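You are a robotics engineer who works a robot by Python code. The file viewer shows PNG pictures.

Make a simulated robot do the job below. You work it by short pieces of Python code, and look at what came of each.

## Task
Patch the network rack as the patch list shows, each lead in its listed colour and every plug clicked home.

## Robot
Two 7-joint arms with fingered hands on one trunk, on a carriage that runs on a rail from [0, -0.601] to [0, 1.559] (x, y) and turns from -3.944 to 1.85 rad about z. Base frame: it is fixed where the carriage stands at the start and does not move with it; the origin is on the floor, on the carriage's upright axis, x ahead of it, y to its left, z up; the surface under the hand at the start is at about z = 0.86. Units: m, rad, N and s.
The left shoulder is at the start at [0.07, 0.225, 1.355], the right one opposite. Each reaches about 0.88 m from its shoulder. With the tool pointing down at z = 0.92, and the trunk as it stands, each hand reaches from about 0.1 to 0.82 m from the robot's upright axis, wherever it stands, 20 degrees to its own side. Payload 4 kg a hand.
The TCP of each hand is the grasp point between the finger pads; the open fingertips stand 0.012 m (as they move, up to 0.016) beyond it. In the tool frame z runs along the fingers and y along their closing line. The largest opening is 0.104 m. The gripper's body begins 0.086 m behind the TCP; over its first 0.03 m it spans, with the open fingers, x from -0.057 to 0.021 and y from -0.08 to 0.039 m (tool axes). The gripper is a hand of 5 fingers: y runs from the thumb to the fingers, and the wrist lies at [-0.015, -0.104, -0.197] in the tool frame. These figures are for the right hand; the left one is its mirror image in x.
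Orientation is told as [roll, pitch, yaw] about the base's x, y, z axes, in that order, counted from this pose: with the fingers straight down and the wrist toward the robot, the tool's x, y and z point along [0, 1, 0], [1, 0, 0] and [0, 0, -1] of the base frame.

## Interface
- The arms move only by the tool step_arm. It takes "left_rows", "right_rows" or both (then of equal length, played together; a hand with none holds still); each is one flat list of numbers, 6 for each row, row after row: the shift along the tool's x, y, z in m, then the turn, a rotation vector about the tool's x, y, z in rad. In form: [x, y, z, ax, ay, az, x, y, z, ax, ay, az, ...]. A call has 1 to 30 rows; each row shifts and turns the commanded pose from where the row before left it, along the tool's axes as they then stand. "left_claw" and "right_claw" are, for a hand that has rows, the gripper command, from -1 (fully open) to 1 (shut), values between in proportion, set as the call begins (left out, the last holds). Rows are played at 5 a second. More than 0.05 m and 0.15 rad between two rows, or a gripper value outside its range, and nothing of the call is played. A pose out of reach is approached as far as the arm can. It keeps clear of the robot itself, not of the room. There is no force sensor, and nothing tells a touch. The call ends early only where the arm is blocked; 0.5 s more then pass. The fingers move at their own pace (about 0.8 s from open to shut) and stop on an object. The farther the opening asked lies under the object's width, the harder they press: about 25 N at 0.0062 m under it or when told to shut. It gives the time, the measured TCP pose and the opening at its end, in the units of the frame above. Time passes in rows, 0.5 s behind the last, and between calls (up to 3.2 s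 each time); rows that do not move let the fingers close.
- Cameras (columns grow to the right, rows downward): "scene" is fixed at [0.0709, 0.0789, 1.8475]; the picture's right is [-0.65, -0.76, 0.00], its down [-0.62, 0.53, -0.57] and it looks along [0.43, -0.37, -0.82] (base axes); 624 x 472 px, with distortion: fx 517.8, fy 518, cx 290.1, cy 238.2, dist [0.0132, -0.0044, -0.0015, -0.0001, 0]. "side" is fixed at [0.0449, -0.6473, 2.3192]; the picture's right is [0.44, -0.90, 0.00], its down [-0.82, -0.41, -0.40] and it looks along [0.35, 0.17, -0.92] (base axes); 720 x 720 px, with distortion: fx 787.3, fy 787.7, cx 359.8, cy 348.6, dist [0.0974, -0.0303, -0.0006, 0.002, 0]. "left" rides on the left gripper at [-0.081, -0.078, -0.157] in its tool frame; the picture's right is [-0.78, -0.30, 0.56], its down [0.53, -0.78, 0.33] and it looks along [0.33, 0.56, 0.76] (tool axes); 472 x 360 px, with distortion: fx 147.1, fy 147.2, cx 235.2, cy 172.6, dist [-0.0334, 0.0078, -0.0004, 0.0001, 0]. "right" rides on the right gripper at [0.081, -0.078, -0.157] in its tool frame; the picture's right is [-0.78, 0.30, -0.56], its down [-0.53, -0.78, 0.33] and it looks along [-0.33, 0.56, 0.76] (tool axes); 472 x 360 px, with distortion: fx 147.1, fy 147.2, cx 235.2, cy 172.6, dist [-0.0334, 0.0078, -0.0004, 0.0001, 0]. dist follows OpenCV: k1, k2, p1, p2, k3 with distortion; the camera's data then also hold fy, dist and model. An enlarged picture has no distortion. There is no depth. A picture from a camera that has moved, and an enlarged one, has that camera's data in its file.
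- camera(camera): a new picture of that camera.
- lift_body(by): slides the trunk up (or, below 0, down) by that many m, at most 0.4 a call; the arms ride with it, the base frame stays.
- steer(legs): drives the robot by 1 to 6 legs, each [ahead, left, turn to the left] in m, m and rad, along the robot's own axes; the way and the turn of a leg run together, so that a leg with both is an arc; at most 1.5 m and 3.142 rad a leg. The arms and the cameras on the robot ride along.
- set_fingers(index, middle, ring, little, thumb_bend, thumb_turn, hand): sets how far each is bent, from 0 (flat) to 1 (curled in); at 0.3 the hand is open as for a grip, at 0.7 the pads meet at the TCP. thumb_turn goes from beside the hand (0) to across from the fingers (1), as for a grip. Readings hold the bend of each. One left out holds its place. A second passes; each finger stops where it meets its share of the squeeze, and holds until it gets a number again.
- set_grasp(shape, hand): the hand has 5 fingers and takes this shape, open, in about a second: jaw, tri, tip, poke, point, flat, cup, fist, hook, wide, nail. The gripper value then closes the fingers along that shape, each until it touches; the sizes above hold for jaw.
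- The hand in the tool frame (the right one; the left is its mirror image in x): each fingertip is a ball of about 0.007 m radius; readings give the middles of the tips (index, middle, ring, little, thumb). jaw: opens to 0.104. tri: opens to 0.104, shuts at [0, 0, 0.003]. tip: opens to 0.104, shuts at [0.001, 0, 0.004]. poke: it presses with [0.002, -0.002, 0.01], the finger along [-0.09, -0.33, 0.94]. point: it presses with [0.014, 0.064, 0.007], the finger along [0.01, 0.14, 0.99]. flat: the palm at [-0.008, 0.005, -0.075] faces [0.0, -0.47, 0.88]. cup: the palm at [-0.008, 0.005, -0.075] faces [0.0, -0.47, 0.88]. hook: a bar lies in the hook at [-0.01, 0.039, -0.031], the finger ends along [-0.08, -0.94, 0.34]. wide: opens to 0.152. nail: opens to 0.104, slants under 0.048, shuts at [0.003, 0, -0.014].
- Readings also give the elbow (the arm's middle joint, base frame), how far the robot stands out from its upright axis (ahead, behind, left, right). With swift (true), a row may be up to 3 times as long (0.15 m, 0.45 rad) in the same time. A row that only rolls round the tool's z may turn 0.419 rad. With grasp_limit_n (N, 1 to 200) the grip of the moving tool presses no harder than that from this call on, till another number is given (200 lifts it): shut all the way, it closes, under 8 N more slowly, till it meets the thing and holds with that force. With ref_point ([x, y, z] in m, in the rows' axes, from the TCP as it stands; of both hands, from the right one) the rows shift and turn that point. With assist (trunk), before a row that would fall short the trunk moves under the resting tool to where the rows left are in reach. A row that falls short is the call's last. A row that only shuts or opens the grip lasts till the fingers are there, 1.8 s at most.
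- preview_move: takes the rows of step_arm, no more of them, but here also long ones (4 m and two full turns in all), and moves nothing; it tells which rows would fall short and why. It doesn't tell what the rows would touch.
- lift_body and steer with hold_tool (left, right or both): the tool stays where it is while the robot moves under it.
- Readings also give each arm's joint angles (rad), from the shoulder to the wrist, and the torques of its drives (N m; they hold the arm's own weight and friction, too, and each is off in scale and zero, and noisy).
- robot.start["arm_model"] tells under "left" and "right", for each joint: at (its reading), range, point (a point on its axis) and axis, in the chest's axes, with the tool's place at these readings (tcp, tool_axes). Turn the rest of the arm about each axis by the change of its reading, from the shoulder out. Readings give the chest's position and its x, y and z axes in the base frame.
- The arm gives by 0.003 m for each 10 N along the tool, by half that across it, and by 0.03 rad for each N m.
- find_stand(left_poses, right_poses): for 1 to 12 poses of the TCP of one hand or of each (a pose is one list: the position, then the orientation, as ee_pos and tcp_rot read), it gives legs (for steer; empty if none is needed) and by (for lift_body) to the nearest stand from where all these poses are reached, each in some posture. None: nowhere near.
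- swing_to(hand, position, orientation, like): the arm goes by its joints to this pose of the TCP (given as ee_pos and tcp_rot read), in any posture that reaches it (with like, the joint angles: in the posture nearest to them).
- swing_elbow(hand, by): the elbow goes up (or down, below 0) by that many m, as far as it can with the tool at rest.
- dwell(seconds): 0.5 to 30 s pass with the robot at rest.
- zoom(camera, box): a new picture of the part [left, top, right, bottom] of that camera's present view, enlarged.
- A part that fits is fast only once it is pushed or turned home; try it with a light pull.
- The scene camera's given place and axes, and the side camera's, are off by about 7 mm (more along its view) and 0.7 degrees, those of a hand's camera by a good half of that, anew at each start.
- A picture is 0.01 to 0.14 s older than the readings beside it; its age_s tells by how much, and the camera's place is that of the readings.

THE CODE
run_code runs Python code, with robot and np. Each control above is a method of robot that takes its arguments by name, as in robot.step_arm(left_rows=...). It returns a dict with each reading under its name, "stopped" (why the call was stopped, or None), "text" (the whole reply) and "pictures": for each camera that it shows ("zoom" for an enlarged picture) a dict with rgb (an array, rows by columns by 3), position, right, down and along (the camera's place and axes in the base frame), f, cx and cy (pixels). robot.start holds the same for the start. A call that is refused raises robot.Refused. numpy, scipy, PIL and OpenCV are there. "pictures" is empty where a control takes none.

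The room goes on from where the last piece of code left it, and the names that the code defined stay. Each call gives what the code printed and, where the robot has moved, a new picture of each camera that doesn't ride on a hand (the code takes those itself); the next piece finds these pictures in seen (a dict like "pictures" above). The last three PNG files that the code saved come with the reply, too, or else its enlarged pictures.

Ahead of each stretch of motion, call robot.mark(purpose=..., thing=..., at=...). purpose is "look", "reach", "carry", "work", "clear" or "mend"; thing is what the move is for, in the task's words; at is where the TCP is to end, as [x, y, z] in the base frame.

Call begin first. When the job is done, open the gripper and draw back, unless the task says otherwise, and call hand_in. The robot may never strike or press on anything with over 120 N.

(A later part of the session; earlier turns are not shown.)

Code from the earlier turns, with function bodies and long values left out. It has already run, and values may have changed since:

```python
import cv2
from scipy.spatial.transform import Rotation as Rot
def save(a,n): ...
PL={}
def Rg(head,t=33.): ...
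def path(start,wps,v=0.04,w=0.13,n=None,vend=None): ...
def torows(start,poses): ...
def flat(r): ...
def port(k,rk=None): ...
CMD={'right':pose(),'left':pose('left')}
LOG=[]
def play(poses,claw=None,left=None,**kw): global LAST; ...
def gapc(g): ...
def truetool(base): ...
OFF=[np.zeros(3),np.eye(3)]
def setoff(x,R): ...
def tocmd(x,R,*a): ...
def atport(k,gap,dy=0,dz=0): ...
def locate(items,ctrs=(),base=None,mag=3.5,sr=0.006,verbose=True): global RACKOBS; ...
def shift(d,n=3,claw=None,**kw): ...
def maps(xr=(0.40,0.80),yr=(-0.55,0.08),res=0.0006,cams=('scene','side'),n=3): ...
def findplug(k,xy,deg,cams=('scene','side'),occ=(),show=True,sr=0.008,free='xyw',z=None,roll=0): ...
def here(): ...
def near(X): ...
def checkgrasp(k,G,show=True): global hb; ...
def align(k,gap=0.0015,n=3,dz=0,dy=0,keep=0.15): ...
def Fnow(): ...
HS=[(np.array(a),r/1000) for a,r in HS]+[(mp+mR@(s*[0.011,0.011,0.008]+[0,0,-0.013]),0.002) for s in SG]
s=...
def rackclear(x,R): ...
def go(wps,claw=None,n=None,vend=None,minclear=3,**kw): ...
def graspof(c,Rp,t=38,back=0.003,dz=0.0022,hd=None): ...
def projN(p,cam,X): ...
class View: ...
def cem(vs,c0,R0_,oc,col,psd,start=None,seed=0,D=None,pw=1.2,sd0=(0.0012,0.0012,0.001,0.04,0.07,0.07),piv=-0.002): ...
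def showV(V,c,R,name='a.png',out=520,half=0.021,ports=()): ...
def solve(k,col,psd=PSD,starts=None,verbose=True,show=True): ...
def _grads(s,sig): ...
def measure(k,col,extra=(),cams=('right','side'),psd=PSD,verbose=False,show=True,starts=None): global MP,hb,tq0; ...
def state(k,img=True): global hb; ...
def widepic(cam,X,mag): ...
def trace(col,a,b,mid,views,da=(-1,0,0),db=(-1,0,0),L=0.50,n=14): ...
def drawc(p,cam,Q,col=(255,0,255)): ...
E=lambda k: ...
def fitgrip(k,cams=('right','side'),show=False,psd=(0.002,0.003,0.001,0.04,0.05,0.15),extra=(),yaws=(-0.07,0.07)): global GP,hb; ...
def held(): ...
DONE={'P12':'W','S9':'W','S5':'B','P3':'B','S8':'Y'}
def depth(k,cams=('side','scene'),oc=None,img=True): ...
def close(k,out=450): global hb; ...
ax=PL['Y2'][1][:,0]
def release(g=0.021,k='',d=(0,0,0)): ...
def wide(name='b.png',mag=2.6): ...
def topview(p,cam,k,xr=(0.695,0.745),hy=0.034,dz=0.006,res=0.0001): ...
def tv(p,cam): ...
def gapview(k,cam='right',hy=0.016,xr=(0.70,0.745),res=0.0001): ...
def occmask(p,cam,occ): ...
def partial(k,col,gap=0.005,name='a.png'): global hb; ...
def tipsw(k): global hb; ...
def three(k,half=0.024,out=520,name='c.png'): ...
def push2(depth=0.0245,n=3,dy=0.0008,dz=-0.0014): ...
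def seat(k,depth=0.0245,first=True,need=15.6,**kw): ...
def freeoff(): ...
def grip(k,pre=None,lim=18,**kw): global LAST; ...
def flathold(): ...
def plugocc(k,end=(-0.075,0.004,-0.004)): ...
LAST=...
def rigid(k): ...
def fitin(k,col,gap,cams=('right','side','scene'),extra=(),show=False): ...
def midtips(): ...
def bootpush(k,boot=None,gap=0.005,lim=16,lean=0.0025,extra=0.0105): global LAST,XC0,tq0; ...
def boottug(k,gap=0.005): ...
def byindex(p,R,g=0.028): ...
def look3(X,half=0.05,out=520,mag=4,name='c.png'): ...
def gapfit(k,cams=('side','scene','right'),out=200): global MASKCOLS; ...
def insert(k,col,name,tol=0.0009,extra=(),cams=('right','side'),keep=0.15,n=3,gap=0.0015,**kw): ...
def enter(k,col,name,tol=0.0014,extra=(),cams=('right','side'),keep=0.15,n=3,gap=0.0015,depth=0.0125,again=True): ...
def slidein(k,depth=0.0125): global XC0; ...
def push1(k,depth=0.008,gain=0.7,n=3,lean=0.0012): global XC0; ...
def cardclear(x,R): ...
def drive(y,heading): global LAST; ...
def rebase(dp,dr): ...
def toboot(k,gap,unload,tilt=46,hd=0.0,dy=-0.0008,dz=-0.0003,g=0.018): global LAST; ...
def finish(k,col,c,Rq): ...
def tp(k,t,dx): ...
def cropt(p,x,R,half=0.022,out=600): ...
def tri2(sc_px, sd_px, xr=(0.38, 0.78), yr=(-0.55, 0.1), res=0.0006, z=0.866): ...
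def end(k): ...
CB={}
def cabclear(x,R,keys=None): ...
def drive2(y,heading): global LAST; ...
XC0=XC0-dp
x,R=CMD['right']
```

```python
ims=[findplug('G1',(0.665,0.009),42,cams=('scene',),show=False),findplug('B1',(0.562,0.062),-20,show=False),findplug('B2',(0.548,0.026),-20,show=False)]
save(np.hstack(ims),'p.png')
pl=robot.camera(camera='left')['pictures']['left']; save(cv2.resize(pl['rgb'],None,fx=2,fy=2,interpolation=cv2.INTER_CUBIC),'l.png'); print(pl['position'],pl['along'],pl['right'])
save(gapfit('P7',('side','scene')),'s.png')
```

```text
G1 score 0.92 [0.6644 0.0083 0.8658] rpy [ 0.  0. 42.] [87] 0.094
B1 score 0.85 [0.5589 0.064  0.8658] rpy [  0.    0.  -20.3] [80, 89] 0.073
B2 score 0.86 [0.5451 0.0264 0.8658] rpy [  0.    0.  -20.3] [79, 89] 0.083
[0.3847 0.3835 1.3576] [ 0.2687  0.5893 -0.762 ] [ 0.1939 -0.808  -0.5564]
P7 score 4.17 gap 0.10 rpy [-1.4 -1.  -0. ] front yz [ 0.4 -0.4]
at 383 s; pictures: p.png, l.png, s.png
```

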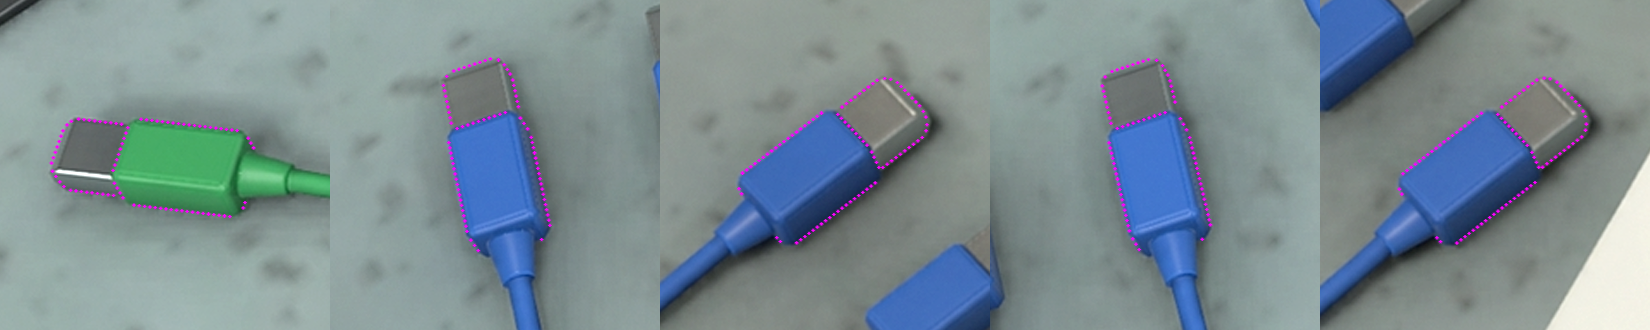

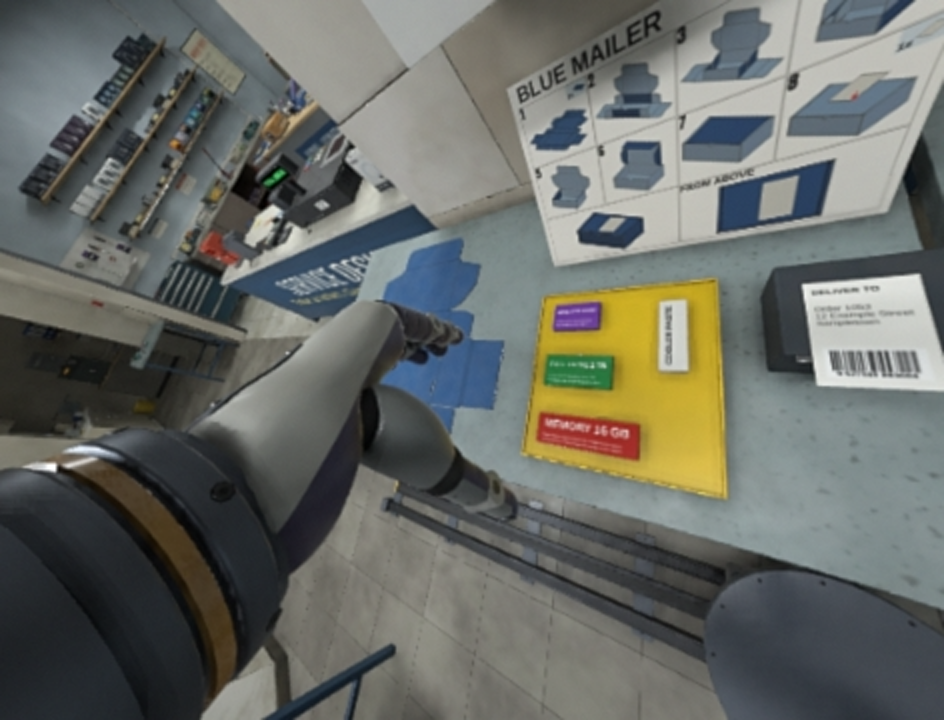

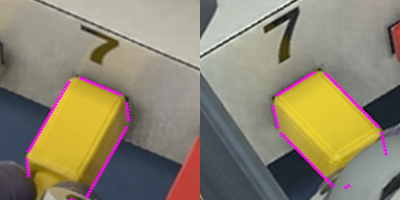

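```python
release(0.016,'in panel port 7',d=(0.002,0,0))
freeoff(); x,R=here()
robot.mark(purpose='reach',thing='green lead second plug',at=[0.66,0.005,0.871])
go([(x+[-0.016,0,0.028],Rg(0,47),0.02),(np.array([0.63,-0.22,1.075]),Rg(0.2,38))],minclear=3)
EPRE=LOG[-1].copy()
drive(0.30,0.5)
hb=robot.camera(camera='right')['pictures']['right']; locate([],near(port('P3')),hb); x,R=truetool(hb); setoff(x,R); wide()
```

```text
t 383.7 n 1 pos [ 0.7027 -0.2626  1.0166] err mm/mrad [-0.7  1.1  1.9  5.  -1.2  8.8] gap 0.0176 tips [0.0004, 0.0166, 0.0047] [0.0007, -0.0173, 0.003] elb [0.2488, -0.1072, 1.0256]
t 385.4 n 6 pos [ 0.6284 -0.2205  1.074 ] err mm/mrad [-0.8  1.  -1.  -1.2 -1.2  6.8] gap 0.0181 tips [0.0013, 0.0149, 0.0037] [-0.0001, -0.0162, 0.0035] elb [0.22, -0.1376, 1.0301]
['clock: 387.7', 'left_ee_pos: [0.4413, 0.6493, 1.1994]'] None [0.0014, 0.297, 0.502] 387.7
[ 0.5923 -0.0847  1.074 ] [0.4413 0.6493 1.1994]
locate n 99 / 99 pe [ 0.2  0.8 -1.9 -0.8 -0.  -1.1] med px 0.08
true-cmd mm [-0.3  0.4  0.1] mrad [-0.9  0.7 -0.6]
at 388 s; pictures: scene, side, b.png
```

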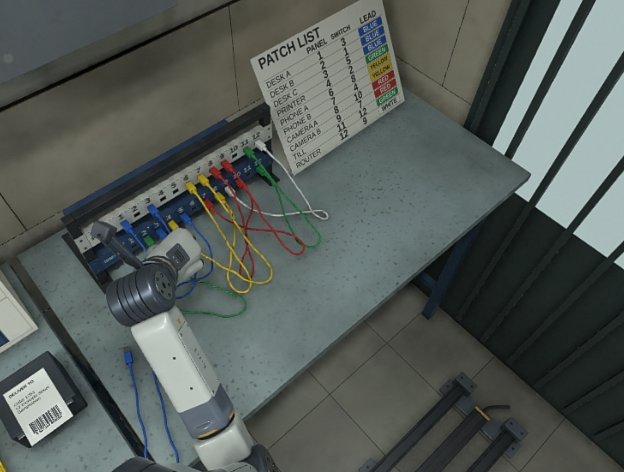

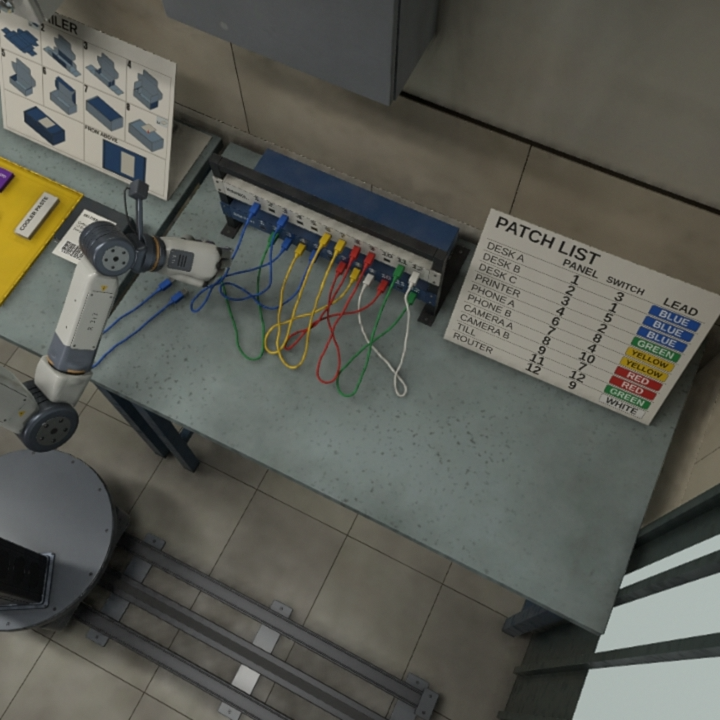

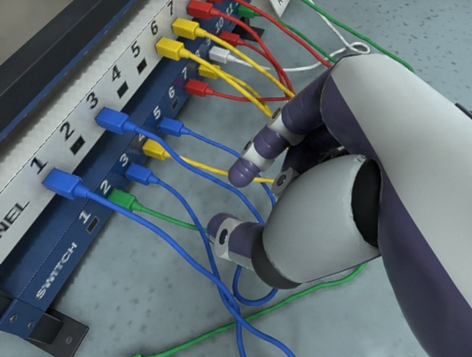

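```python
rebase(EPRE[:3],EPRE[3:])
HM=[(q,r) for q,r in HS[:13]]
for xf,dz in((-0.011,0),(-0.028,-0.005),(-0.043,-0.016)):
    HM+=[((xf,0.024,-0.078+dz*0.5),0.012),((xf,0.028,-0.055+dz),0.010),((xf,0.028,-0.034+dz),0.010),((xf,0.006,-0.036+dz),0.009),((xf,-0.002,-0.059+dz),0.008)]
for xf in(-0.02,-0.042): HM+=[((xf,0.0,-0.095),0.015),((xf,-0.025,-0.11),0.016),((xf*0.8,-0.05,-0.128),0.018)]
HMp=np.array([q for q,r in HM]); HMr=np.array([r for q,r in HM])
def cabclear(x,R,keys=None):
    W=x+HMp@R.T; out={}
    for k,C in CB.items():
        if keys and k not in keys: continue
        D=np.linalg.norm(W[:,None]-C[None],axis=2)-HMr[:,None]; i,j=np.unravel_index(D.argmin(),D.shape); out[k]=(round(float(D.min()*1e3-2.2)),int(i),np.round(C[j],3).tolist())
    return out
CB['blueC'][48:66,2]=np.maximum(CB['blueC'][48:66,2],0.88)
c,Rp=PL['G1']
for t in(38,33):
  for hd in(42,35,28,20):
    G,RG=graspof(c,Rp,t=t,back=0.005,hd=np.radians(hd)); W=G+HMp@RG.T
    print(t,hd,cabclear(G,RG,['blueC','blueB']),'lowest',round((W[:,2]-HMr).min(),4),rackclear(G,RG))
import matplotlib; matplotlib.use('Agg'); import matplotlib.pyplot as plt
fig,ax=plt.subplots(1,2,figsize=(13,7))
for a,hd in zip(ax,(42,30)):
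    G,RG=graspof(c,Rp,t=36,back=0.005,hd=np.radians(hd)); W=G+HMp@RG.T
    for w,r in zip(W,HMr):
        if w[2]-r<0.975: a.add_patch(plt.Circle((-w[1],w[0]),r,color=plt.cm.jet((w[2]-r-0.86)/0.15),alpha=0.5))
    for k in('blueC','blueB'): s=a.scatter(-CB[k][:,1],CB[k][:,0],c=CB[k][:,2],cmap='jet',vmin=0.86,vmax=1.01,s=14)
    a.set_aspect('equal'); a.set_xlim(-0.1,0.2); a.set_ylim(0.45,0.75)
plt.colorbar(s); plt.savefig('a.png',dpi=80); plt.close()
```

```text
38 42 {'blueB': (40, 32, [0.559, -0.097, 0.958]), 'blueC': (-11, 31, [0.59, -0.055, 0.925])} lowest 0.8613 (57.4, 2)
38 35 {'blueB': (47, 31, [0.563, -0.099, 0.955]), 'blueC': (-13, 31, [0.585, -0.049, 0.916])} lowest 0.8613 (62.3, 2)
38 28 {'blueB': (51, 23, [0.566, -0.103, 0.952]), 'blueC': (-5, 31, [0.584, -0.046, 0.911])} lowest 0.8613 (65.1, 0)
38 20 {'blueB': (56, 23, [0.563, -0.099, 0.955]), 'blueC': (-12, 23, [0.584, -0.046, 0.911])} lowest 0.8613 (67.6, 0)
33 42 {'blueB': (41, 32, [0.559, -0.097, 0.958]), 'blueC': (-14, 31, [0.594, -0.059, 0.928])} lowest 0.8613 (55.3, 2)
33 35 {'blueB': (47, 31, [0.563, -0.099, 0.955]), 'blueC': (-8, 31, [0.587, -0.052, 0.921])} lowest 0.8613 (60.1, 2)
33 28 {'blueB': (50, 23, [0.566, -0.103, 0.952]), 'blueC': (-6, 23, [0.59, -0.055, 0.925])} lowest 0.8613 (64.9, 2)
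33 20 {'blueB': (54, 23, [0.563, -0.099, 0.955]), 'blueC': (-9, 23, [0.587, -0.052, 0.921])} lowest 0.8613 (67.6, 0)
Traceback (most recent call last):
  File "code215", line 19, in <module>
    import matplotlib; matplotlib.use('Agg'); import matplotlib.pyplot as plt
    ^^^^^^^^^^^^^^^^^
ModuleNotFoundError: No module named 'matplotlib'
at 388 s; pictures: none, as the robot has not moved
```

```python
def topview(G,RG,keys,xr=(0.44,0.76),yr=(-0.2,0.14),res=0.0005,zmax=0.99):
    im=np.full((int((xr[1]-xr[0])/res),int((yr[1]-yr[0])/res),3),255,np.uint8)
    def px(p): return (int((yr[1]-p[1])/res),int((xr[1]-p[0])/res))
    def col(z): return tuple(int(v) for v in cv2.applyColorMap(np.uint8([[np.clip((z-0.86)/0.15,0,1)*255]]),cv2.COLORMAP_JET)[0,0][::-1])
    W=G+HMp@RG.T
    for i in np.argsort(-(W[:,2]-HMr)):
        if W[i,2]-HMr[i]<zmax: cv2.circle(im,px(W[i]),int(HMr[i]/res),col(W[i,2]-HMr[i]),-1)
    for k in keys:
        for p in CB[k]: cv2.circle(im,px(p),6,(0,0,0),-1)
        for p in CB[k]: cv2.circle(im,px(p),4,col(p[2]),-1)
    for i in range(6): cv2.putText(im,'%.2f'%(0.86+0.03*i),(5,20+20*i),0,0.55,col(0.86+0.03*i),2)
    return im
save(np.hstack([topview(*graspof(c,Rp,t=t,back=0.005,hd=np.radians(hd)),['blueC','blueB']) for t,hd in((38,42),(36,30))]),'a.png')
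```

```text
at 388 s; pictures: a.png
```

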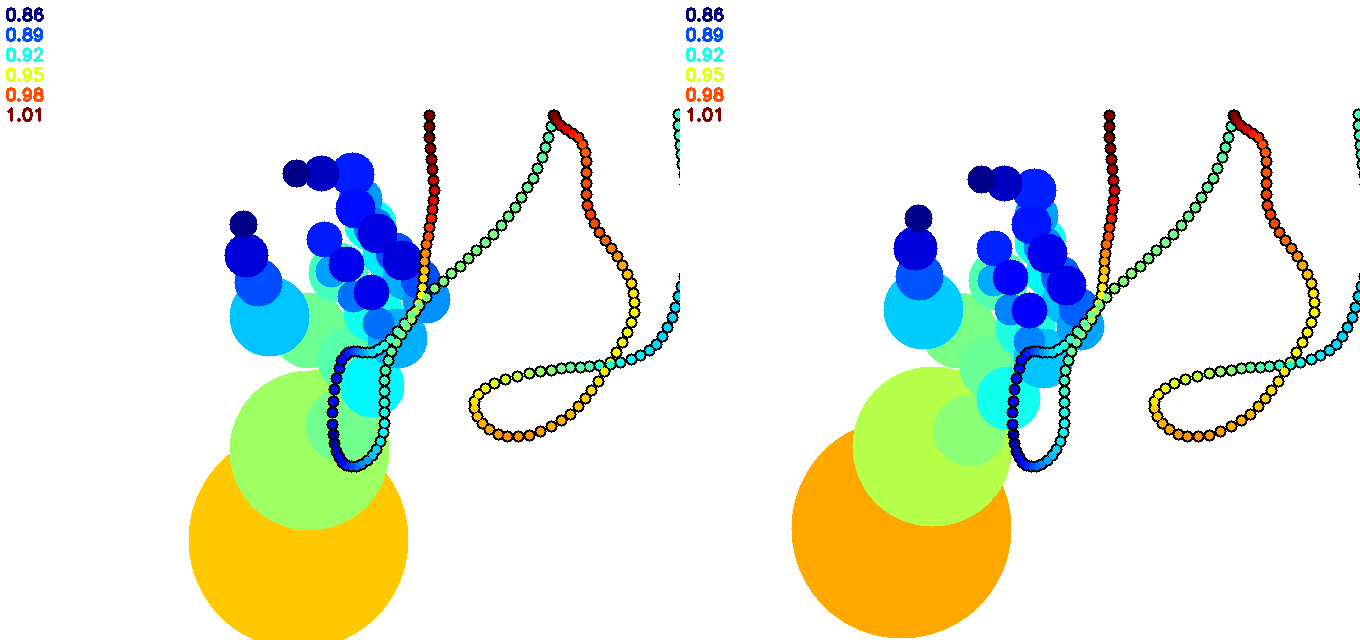

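```python
c,Rp=PL['G1']; G,RG=graspof(c,Rp,t=38,back=0.0055,dz=0.0016,hd=np.radians(39))
OFF[0]=np.array([0.0005,0.0005,0.001]); OFF[1]=Rot.from_rotvec([0.001,-0.002,0.005]).as_matrix()
wps=[(np.array([0.632,0.0,1.01]),Rg(0.2,38)),(np.array([0.652,0.020,0.93]),Rg(0.3,38),0.03),(G+[-0.002,0.003,0.02],Rg(0.6,38),0.018),(G,RG,0.01)]
ps=path(CMD['right'],[tocmd(*w) for w in wps]); print(len(ps),min(rackclear(*p) for p in ps))
for p in ps: print(np.round(p[0],3),cabclear(*p,['blueC']))
go(wps,claw=gapc(0.026))
x,R=checkgrasp('G1',G)
```

```text
13 (60.8, 2)
[ 0.597 -0.075  1.071] {'blueC': (87, 0, [0.655, -0.076, 0.99])}
[ 0.605 -0.054  1.061] {'blueC': (72, 0, [0.655, -0.076, 0.99])}
[ 0.617 -0.028  1.042] {'blueC': (58, 0, [0.655, -0.076, 0.99])}
[ 0.628 -0.005  1.017] {'blueC': (51, 1, [0.651, -0.076, 0.987])}
[0.637 0.006 0.993] {'blueC': (42, 2, [0.646, -0.075, 0.983])}
[0.644 0.014 0.967] {'blueC': (35, 2, [0.642, -0.074, 0.979])}
[0.65  0.019 0.94 ] {'blueC': (27, 25, [0.589, -0.058, 0.933])}
[0.652 0.019 0.922] {'blueC': (18, 25, [0.59, -0.055, 0.925])}
[0.654 0.013 0.908] {'blueC': (3, 24, [0.589, -0.058, 0.933])}
[0.655 0.007 0.895] {'blueC': (-12, 23, [0.593, -0.061, 0.936])}
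[0.656 0.004 0.885] {'blueC': (-9, 31, [0.58, -0.054, 0.929])}
[0.657 0.003 0.876] {'blueC': (-12, 31, [0.587, -0.052, 0.921])}
[0.658 0.002 0.869] {'blueC': (-13, 31, [0.587, -0.052, 0.921])}
t 390.7 n 13 pos [0.6574 0.0029 0.8722] err mm/mrad [-0.5  0.9  3.  -4.3 -3.4  7.1] gap 0.0271 tips [-0.0002, 0.0188, 0.0039] [0.0015, -0.0208, 0.0029] elb [0.1693, -0.04, 1.063]
locate n 34 / 34 pe [-0.9 -0.5  1.   0.2  2.3 -0.3] med px 0.26
true-cmd mm [-0.2  0.6  1.6] mrad [-5.2 -3.   4.9]
true-target mm [-0.7  0.1  0.6]
at 391 s; pictures: scene, side, a.png
```

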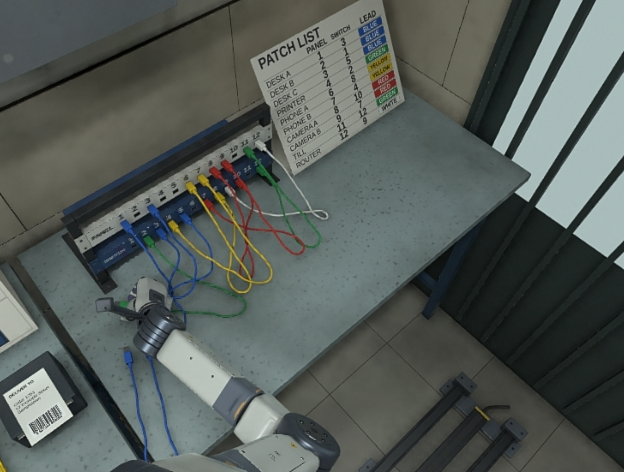

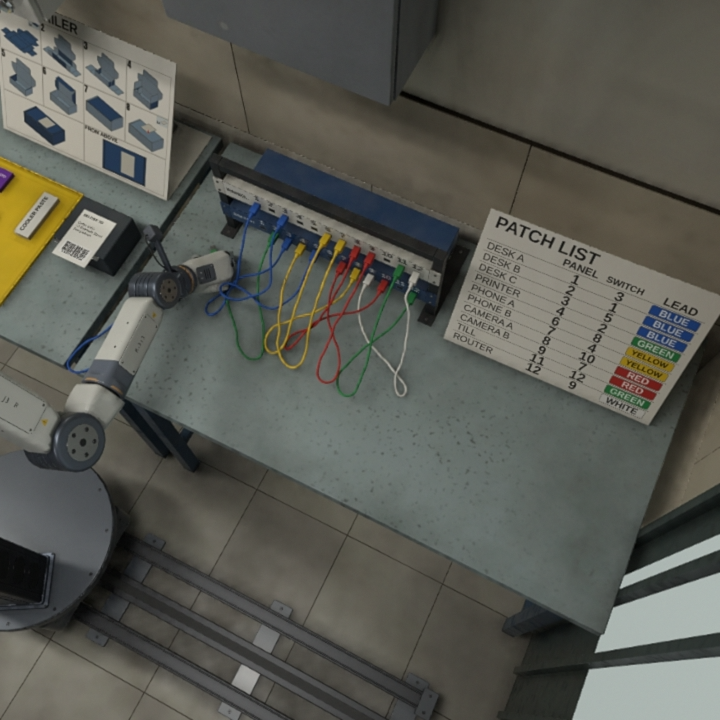

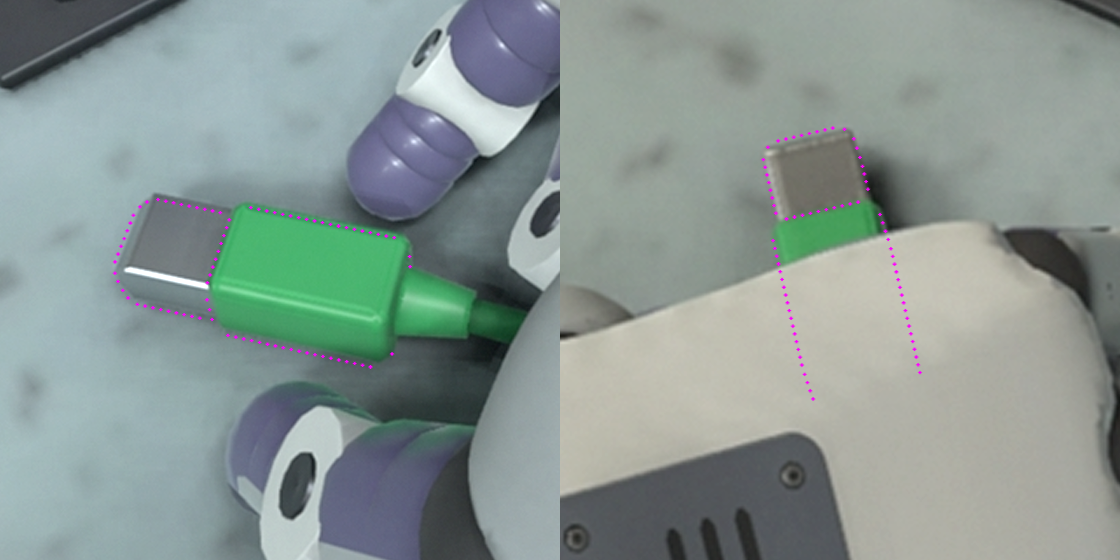

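```python
x,R=grip('G1',lim=18,show=True); print(LAST['right_bend'])
maps((0.42,0.78),(-0.30,0.15),0.0006)
```

```text
t 391.5 n 1 pos [0.6576 0.0029 0.8724] err mm/mrad [-0.3  0.9  3.2 -5.8 -4.7  6.1] gap 0.0142 tips [0.0008, 0.0135, 0.0055] [0.0009, -0.0161, 0.0034] elb [0.1693, -0.04, 1.063]
settled 0.0056 [0.001, 0.0099, 0.0054] [0.0011, -0.014, 0.0024]
locate n 34 / 34 pe [-0.9 -0.5  1.   0.4  2.4 -0.3] med px 0.25
grip score 2.59 plug [0.6612 0.0115 0.8673] rpy [-0.3  1.7 42.3] in tool [ 0.0042 -0.0043  0.008 ] yaw vs hand 3.3
[0.66, 0.94, 0.96, 0.97, 0.66, 1.0]
at 392 s; pictures: scene, side, g.png, m_scene.png, m_side.png
```

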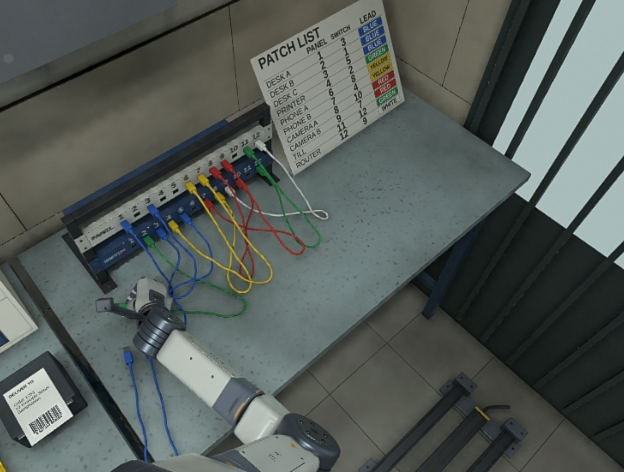

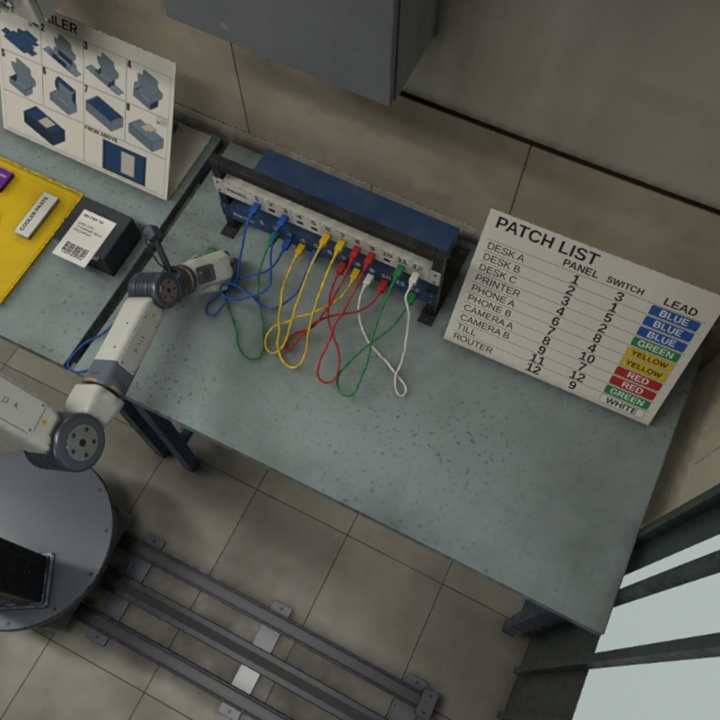

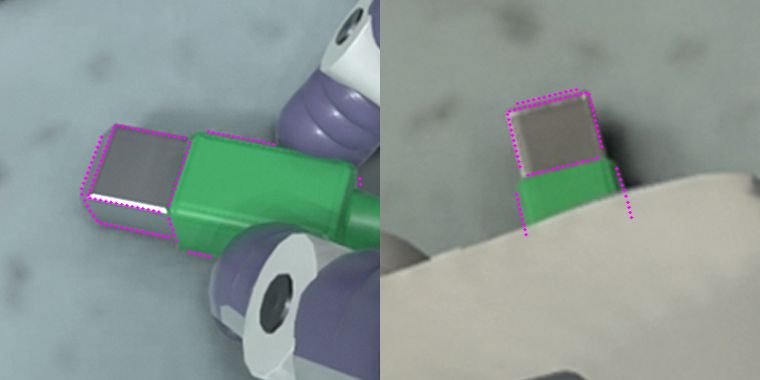

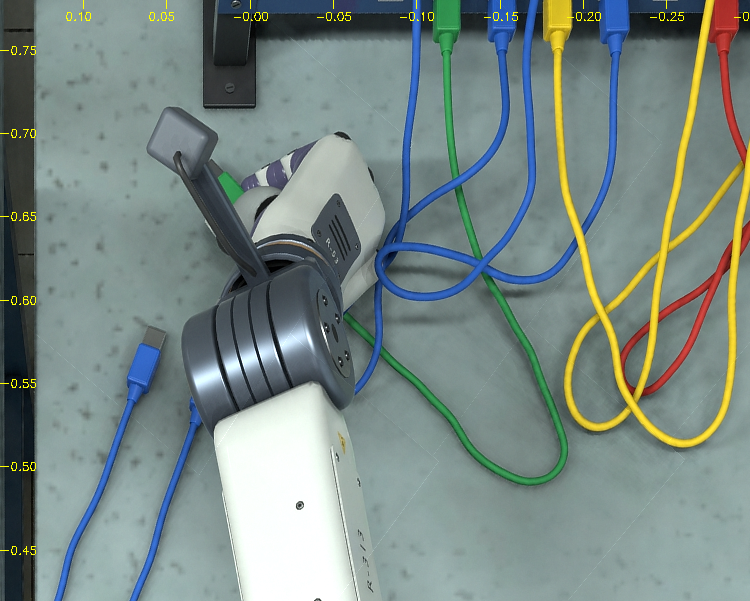

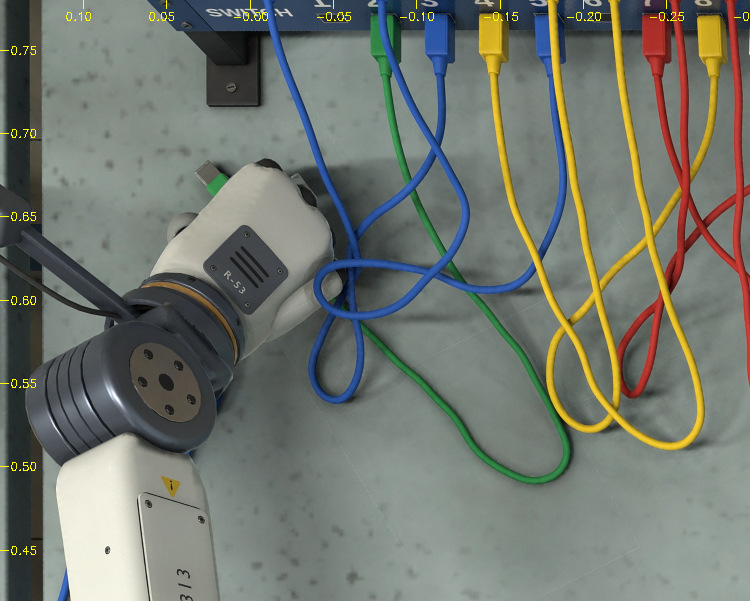

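```python
GP['c']=GP['x']+GP['R']@np.array([0.0037,-0.003,0.009]); flathold()
OFF[0]=np.array([-0.0005,0.0005,0.0005]); OFF[1]=Rot.from_rotvec([0.001,-0.002,0.005]).as_matrix()
x,R=here(); tg=atport('P4',0.009); print(tg[0],np.degrees(Rot.from_matrix(tg[1]@Rg(0,38).T).as_rotvec()))
robot.mark(purpose='carry',thing='green lead plug to panel port 4',at=tg[0].tolist())
wps=[(x+[-0.003,0.009,0.028],R,0.02),(np.array([0.59,0.035,0.935]),Rg(0.75,38),0.03),(np.array([0.51,0.02,0.955]),Rg(0.75,38),0.03),(np.array([0.478,-0.05,0.99]),Rg(0.5,38),0.03),(np.array([0.52,-0.13,1.05]),Rg(0.2,38),0.03),(np.array([0.635,-0.170,1.055]),tg[1],0.03)]
ps=path(CMD['right'],[tocmd(*w) for w in wps]); print(len(ps),min(rackclear(*p) for p in ps))
pv=robot.preview_move(right_rows=flat(torows(CMD['right'],ps)))['text']; print(pv[:300]); assert pv.startswith('every')
play(ps); print(LAST['right_bend'])
MASKCOLS='BY'
e=measure('P4','G',cams=('right','side'),psd=(0.002,0.002,0.002,0.04,0.12,0.12),show=False); showV(MP['V'],MP['c'],MP['Rp'],out=420); wide()
print('in tool',MP['R'].T@(MP['c']-MP['x']),MP['sc'])
```

```text
[ 0.6958 -0.1707  1.0188] [-0.3483  1.8717 -3.2025]
20 (58.9, 2)
every row is in reach
right fingertips at the last pose, as now bent (base frame): [[0.638, -0.177, 1.05], [0.599, -0.162, 1.088], [0.581, -0.158, 1.085], [0.569, -0.156, 1.083], [0.638, -0.154, 1.052]]
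t 397.1 n 20 pos [ 0.6335 -0.1679  1.0526] err mm/mrad [-2.   2.6 -1.9 -4.  -1.   4.6] gap 0.0043 tips [0.001, 0.0099, 0.0054] [0.0011, -0.014, 0.0024] elb [0.2073, -0.0904, 1.102]
[0.66, 1.0, 1.0, 1.0, 0.66, 1.0]
locate n 63 / 63 pe [ 0.4  0.3 -0.1 -1.   0.2 -2.1] med px 0.1
true-cmd mm [-2.3  1.6 -2.1] mrad [-3.9 -1.3  4.1]
  score 2.765 nose [-70.88   2.63  32.76] rpy [-1.  -0.6  0.6] slip [ 0.7  0.5 -1.1] [-0.7 -0.7  0.7]
  score 2.762 nose [-70.88   2.65  32.77] rpy [-0.9 -0.6  0.6] slip [ 0.7  0.5 -1.1] [-0.6 -0.7  0.7]
  score 2.761 nose [-70.88   2.65  32.77] rpy [-0.8 -0.6  0.7] slip [ 0.7  0.5 -1.1] [-0.6 -0.7  0.7]
  score 2.761 nose [-70.88   2.65  32.77] rpy [-0.9 -0.6  0.7] slip [ 0.7  0.5 -1.1] [-0.6 -0.7  0.7]
in tool [ 0.0036 -0.0036  0.0103] 2.7648811783755525
at 397 s; pictures: scene, side, a.png, b.png
```

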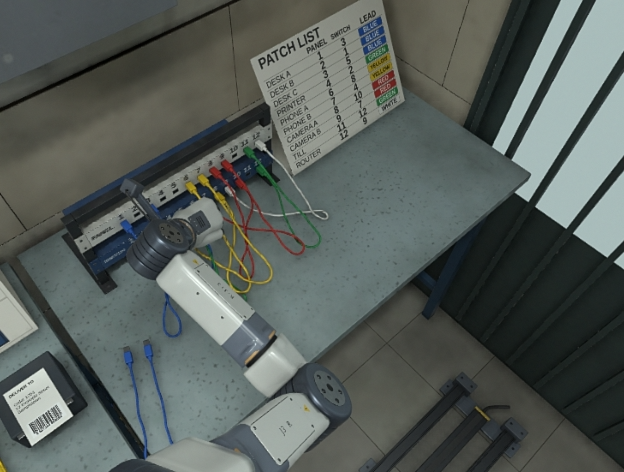

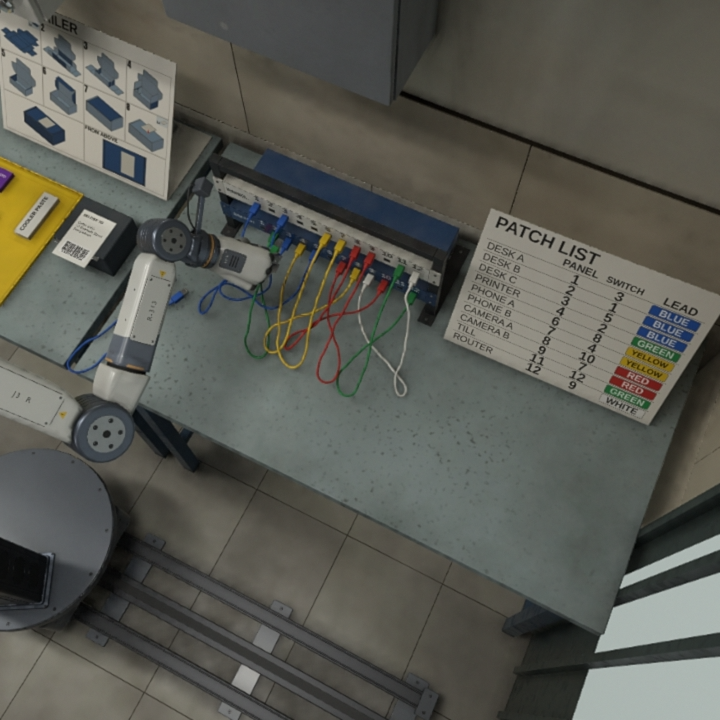

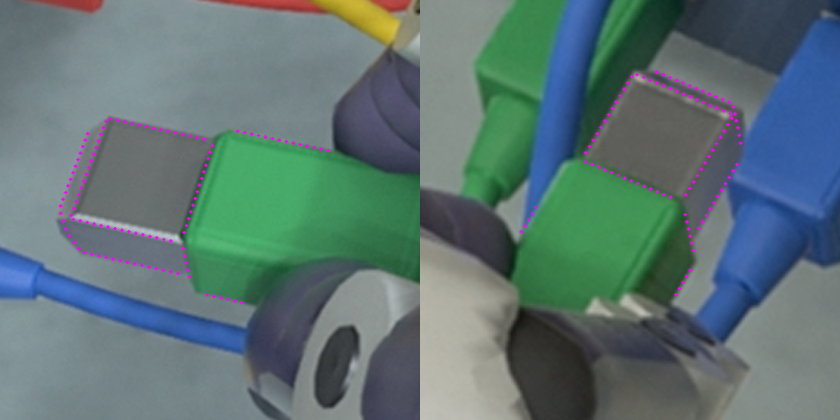

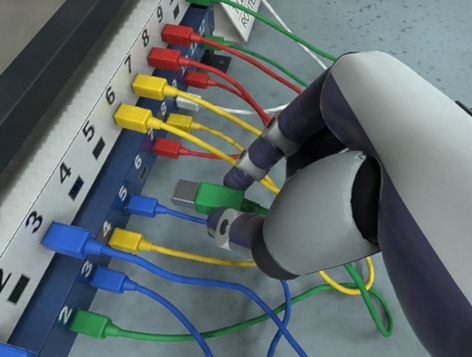

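```python
tg=align('P4',gap=0.007,keep=0.3); pt,Rt=tg
print(pt,np.degrees(Rot.from_matrix(Rt@Rg(0,38).T).as_rotvec()))
OFF[0]=np.array([-0.002,0.001,0.0003])
go([(pt+[-0.018,0,0.008],Rt,0.018),(pt,Rt,0.008)],minclear=0)
EX=plugocc('P3')
e=measure('P4','G',extra=EX,show=False); showV(MP['V'],MP['c'],MP['Rp'],ports=['P4'],out=420); wide()
```

```text
[ 0.6971 -0.1713  1.0199] [ 0.0593  2.3614 -3.6657]
t 399.1 n 7 pos [ 0.6973 -0.1692  1.0187] err mm/mrad [-1.8  3.1 -0.9 -0.8 -5.5  6.8] gap 0.0046 tips [0.001, 0.0099, 0.0054] [0.0001, -0.0148, 0.0036] elb [0.2611, -0.0769, 1.1086]
locate n 43 / 43 pe [-1.  -0.4 -0.1 -2.  -1.4 -0.6] med px 0.15
true-cmd mm [-1.4  3.3 -1.2] mrad [-1.9 -2.8  7.9]
  score 2.716 nose [-6.83  3.05 -1.85] rpy [-1.5  0.3  1.3] slip [-0.4  0.2 -0.2] [-1.3  0.5  0.9]
  score 2.715 nose [-6.83  3.05 -1.84] rpy [-1.5  0.2  1.3] slip [-0.4  0.2 -0.2] [-1.4  0.5  0.9]
  score 2.715 nose [-6.83  3.05 -1.84] rpy [-1.5  0.2  1.3] slip [-0.4  0.1 -0.2] [-1.3  0.5  0.9]
  score 2.715 nose [-6.83  3.05 -1.83] rpy [-1.5  0.2  1.3] slip [-0.4  0.1 -0.2] [-1.4  0.5  0.9]
at 399 s; pictures: scene, side, a.png, b.png
```

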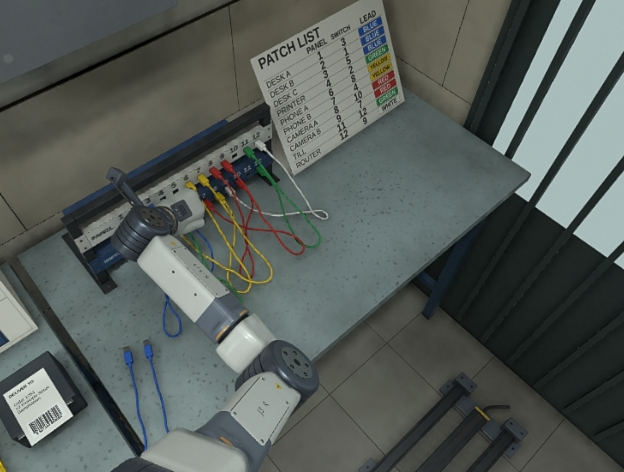

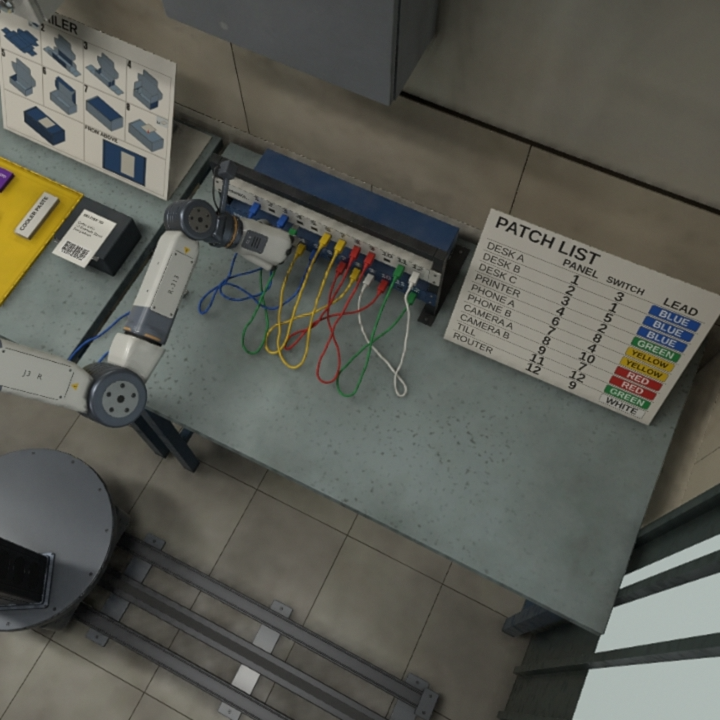

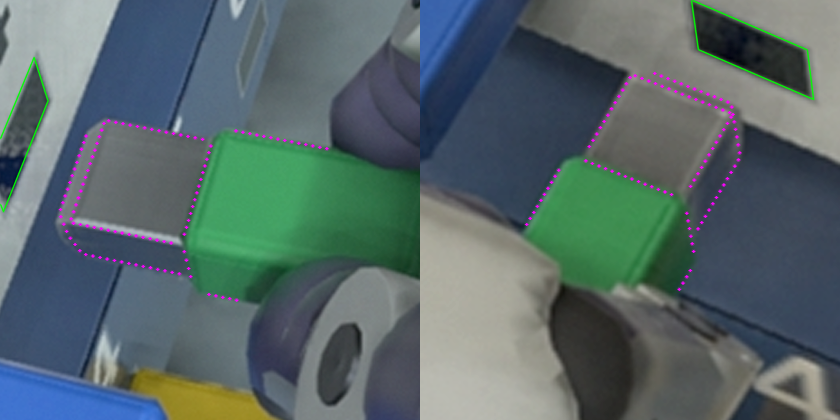

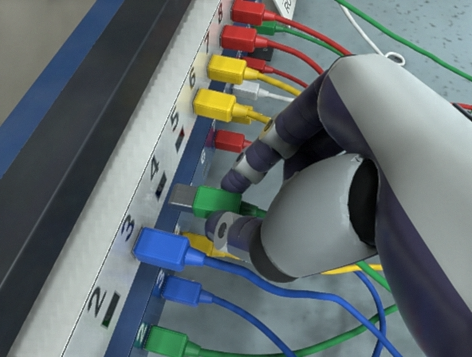

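```python
enter('P4','G','green',extra=EX,keep=0.25)
```

```text
t 400.4 n 3 pos [ 0.7034 -0.1723  1.0184] err mm/mrad [-1.   2.6 -2.9 -4.6  0.7  2.5] gap 0.0046 tips [0.001, 0.0099, 0.0054] [0.0001, -0.0148, 0.0036] elb [0.269, -0.0772, 1.1107]
locate n 41 / 41 pe [-0.4  0.2  0.3 -2.3 -1.3 -1.3] med px 0.25
true-cmd mm [-0.8  2.5 -1.6] mrad [-4.3  0.5  5.4]
  score 2.757 nose [-0.74 -0.8  -0.95] rpy [0.7 0.4 1.1] slip [ 0.2 -0.2 -0.3] [1.2 0.1 0.9]
  score 2.757 nose [-0.74 -0.8  -0.95] rpy [0.7 0.4 1.1] slip [ 0.2 -0.2 -0.3] [1.2 0.1 0.9]
t 401.6 n 4 pos [ 0.7146 -0.1702  1.0198] err mm/mrad [-3.   3.1 -1.3 -8.7  0.   2.5] gap 0.0033 tips [0.0018, 0.0089, 0.0053] [-0.0034, -0.0132, 0.0024] elb [0.2825, -0.0738, 1.1124]
entered [10.5  0.8  0.3]
index-port [-19.9 -11.8   3.7] thumb-port [-24.   10.7   3.4] mid [-21.9  -0.6   3.6] F [ 5.4  1.5 -1.9]
at 402 s; pictures: scene, side, a.png, c.png
```

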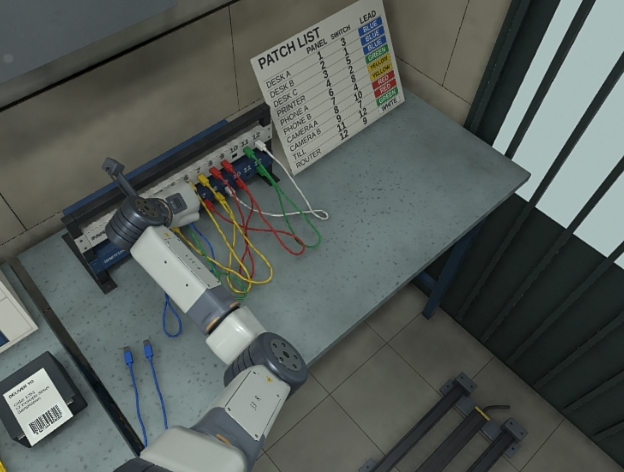

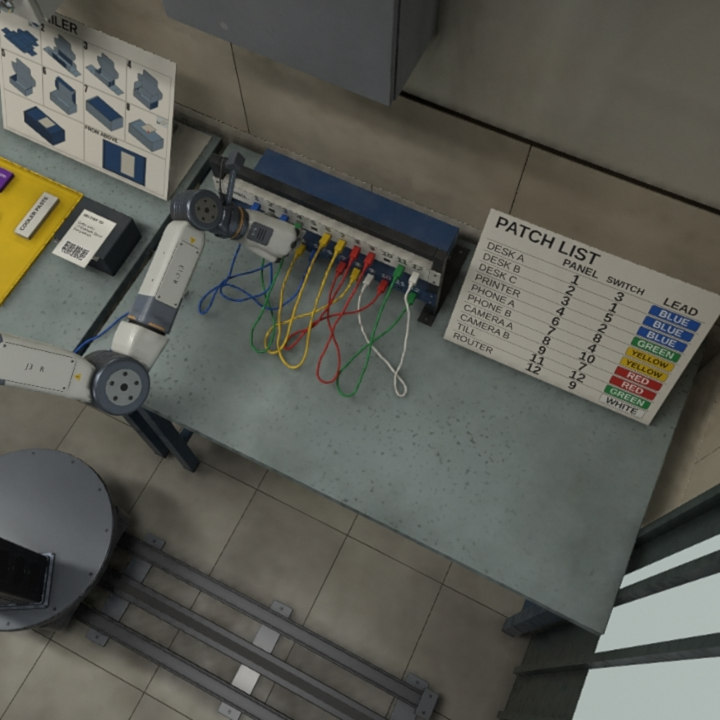

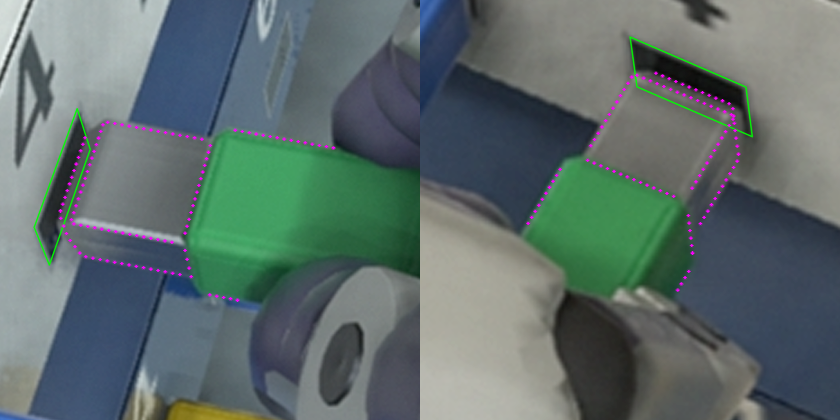

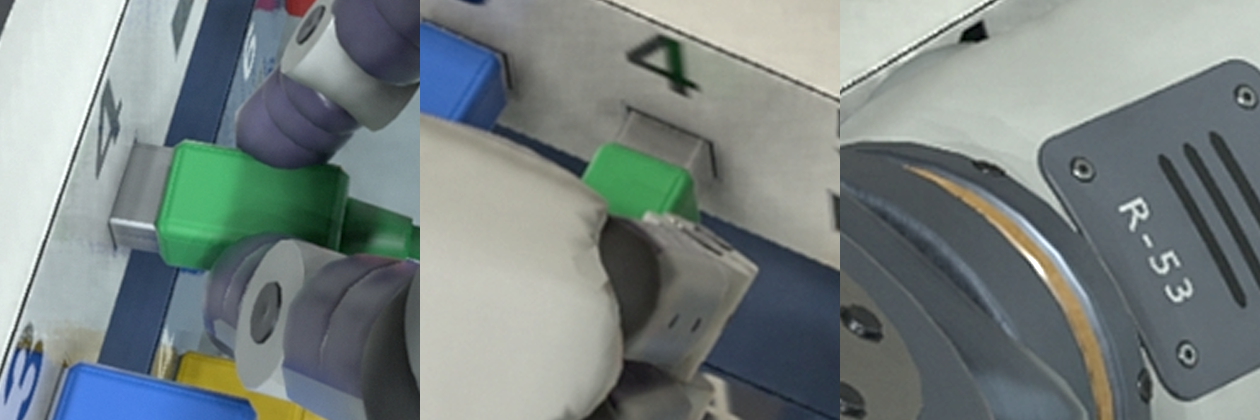

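```python
robot.mark(purpose='work',thing='press green plug home in panel port 4',at=(port('P4')+[-0.037,0,0.002]).tolist())
toboot('P4',0.0052,unload=XC0+[0.009,0.0015,-0.0003],tilt=48,dy=-0.0005,dz=0.0)
sc,c,Rq=fitin('P4','G',0.0052,cams=('right','side'),extra=EX,show=True)
```

```text
t 402.8 n 3 pos [ 0.7118 -0.1716  1.0208] err mm/mrad [-2.3  1.2 -0.8 -4.7 -0.3  3.5] gap 0.0216 tips [-0.0001, 0.0167, 0.0041] [0.0002, -0.0195, 0.0024] elb [0.2804, -0.0747, 1.112]
t 404.2 n 4 pos [ 0.6987 -0.1688  1.0147] err mm/mrad [-0.1  1.9 -1.3 -5.   1.8  9.8] gap 0.0173 tips [-0.0004, 0.0162, 0.0039] [-0.0005, -0.0202, 0.0043] elb [0.2239, -0.0719, 1.0892]
index-port [-38.  -15.9  -1.3] thumb-port [-38.1  20.5  -1.8] mid [-38.    2.3  -1.5] F [-1.   0.9 -0.3]
score 2.96 gap 5.6 rpy [-1.5 -3.1  1.4] boot-port [-37.1  -0.6  -1.8]
at 404 s; pictures: scene, side, a.png
```

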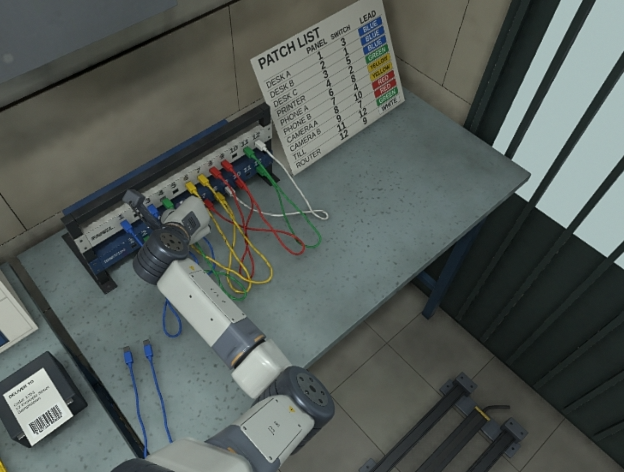

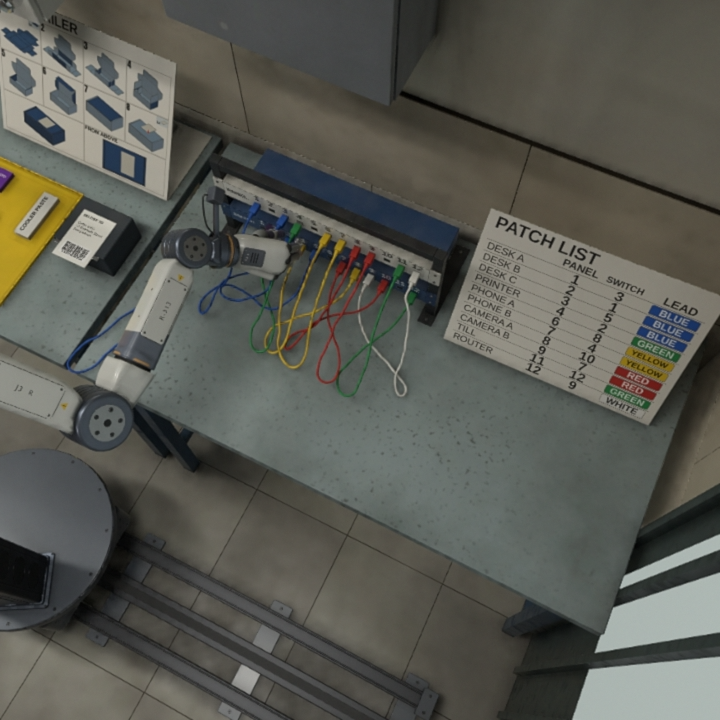

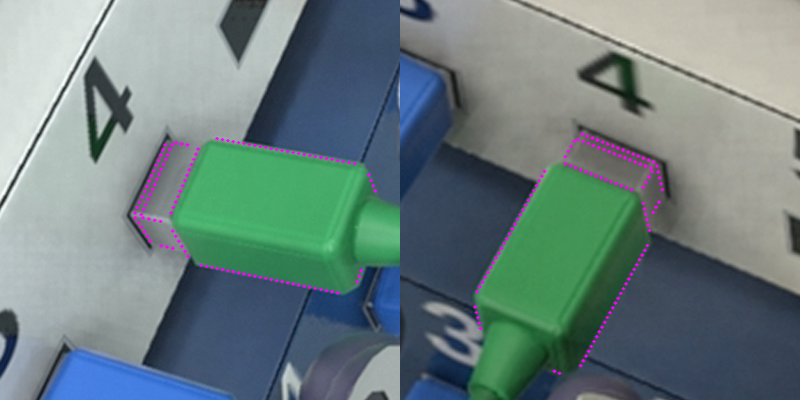

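```python
finish('P4','G',c,Rq)
```

```text
adjust [ 1.4  0.  -0.2]
t 404.7 n 1 pos [ 0.6968 -0.168   1.0144] err mm/mrad [-3.5  2.7 -1.4 -5.   1.8  9.8] gap 0.0148 tips [-0.0004, 0.0162, 0.0039] [-0.0001, -0.0169, 0.0034] elb [0.2234, -0.0733, 1.0911]
t 406.1 n 1 pos [ 0.6968 -0.1678  1.0143] err mm/mrad [-3.5  2.9 -1.5 -5.   2.8  8.8] gap 0.0 tips [0.0011, 0.0089, 0.0052] [0.0003, -0.0061, 0.0031] elb [0.2234, -0.0733, 1.0911]
index-port [-35.5  -9.   -2.2] thumb-port [-37.7   6.   -1.5] mid [-36.6  -1.5  -1.9] F [0. 0. 0.]
t 407.4 n 4 pos [ 0.7068 -0.1649  1.0152] err mm/mrad [-9.6  1.5 -0.6 -5.   6.8  2.8] gap 0.0 tips [0.0008, 0.0097, 0.0045] [-0.0017, -0.0058, 0.0034] elb [0.2356, -0.0683, 1.0903]
index-port [-28.6  -7.9  -1.6] thumb-port [-31.1   7.6  -2.8] mid [-29.9  -0.2  -2.2] F [17.   3.5 -1. ]
t 408.1 n 2 pos [ 0.7035 -0.1664  1.0153] err mm/mrad [ 1.3  2.5 -2.3 -4.   0.8  8.8] gap 0.0 tips [0.0011, 0.0094, 0.0054] [0.0002, -0.0054, 0.0039] elb [0.2298, -0.075, 1.0886]
index-port [-29.9  -7.7  -1.5] thumb-port [-31.7   7.1  -1.2] mid [-30.8  -0.3  -1.4] F [-3.8 -0.2 -0.5]
at 408 s; pictures: scene, side, c.png, s.png
```

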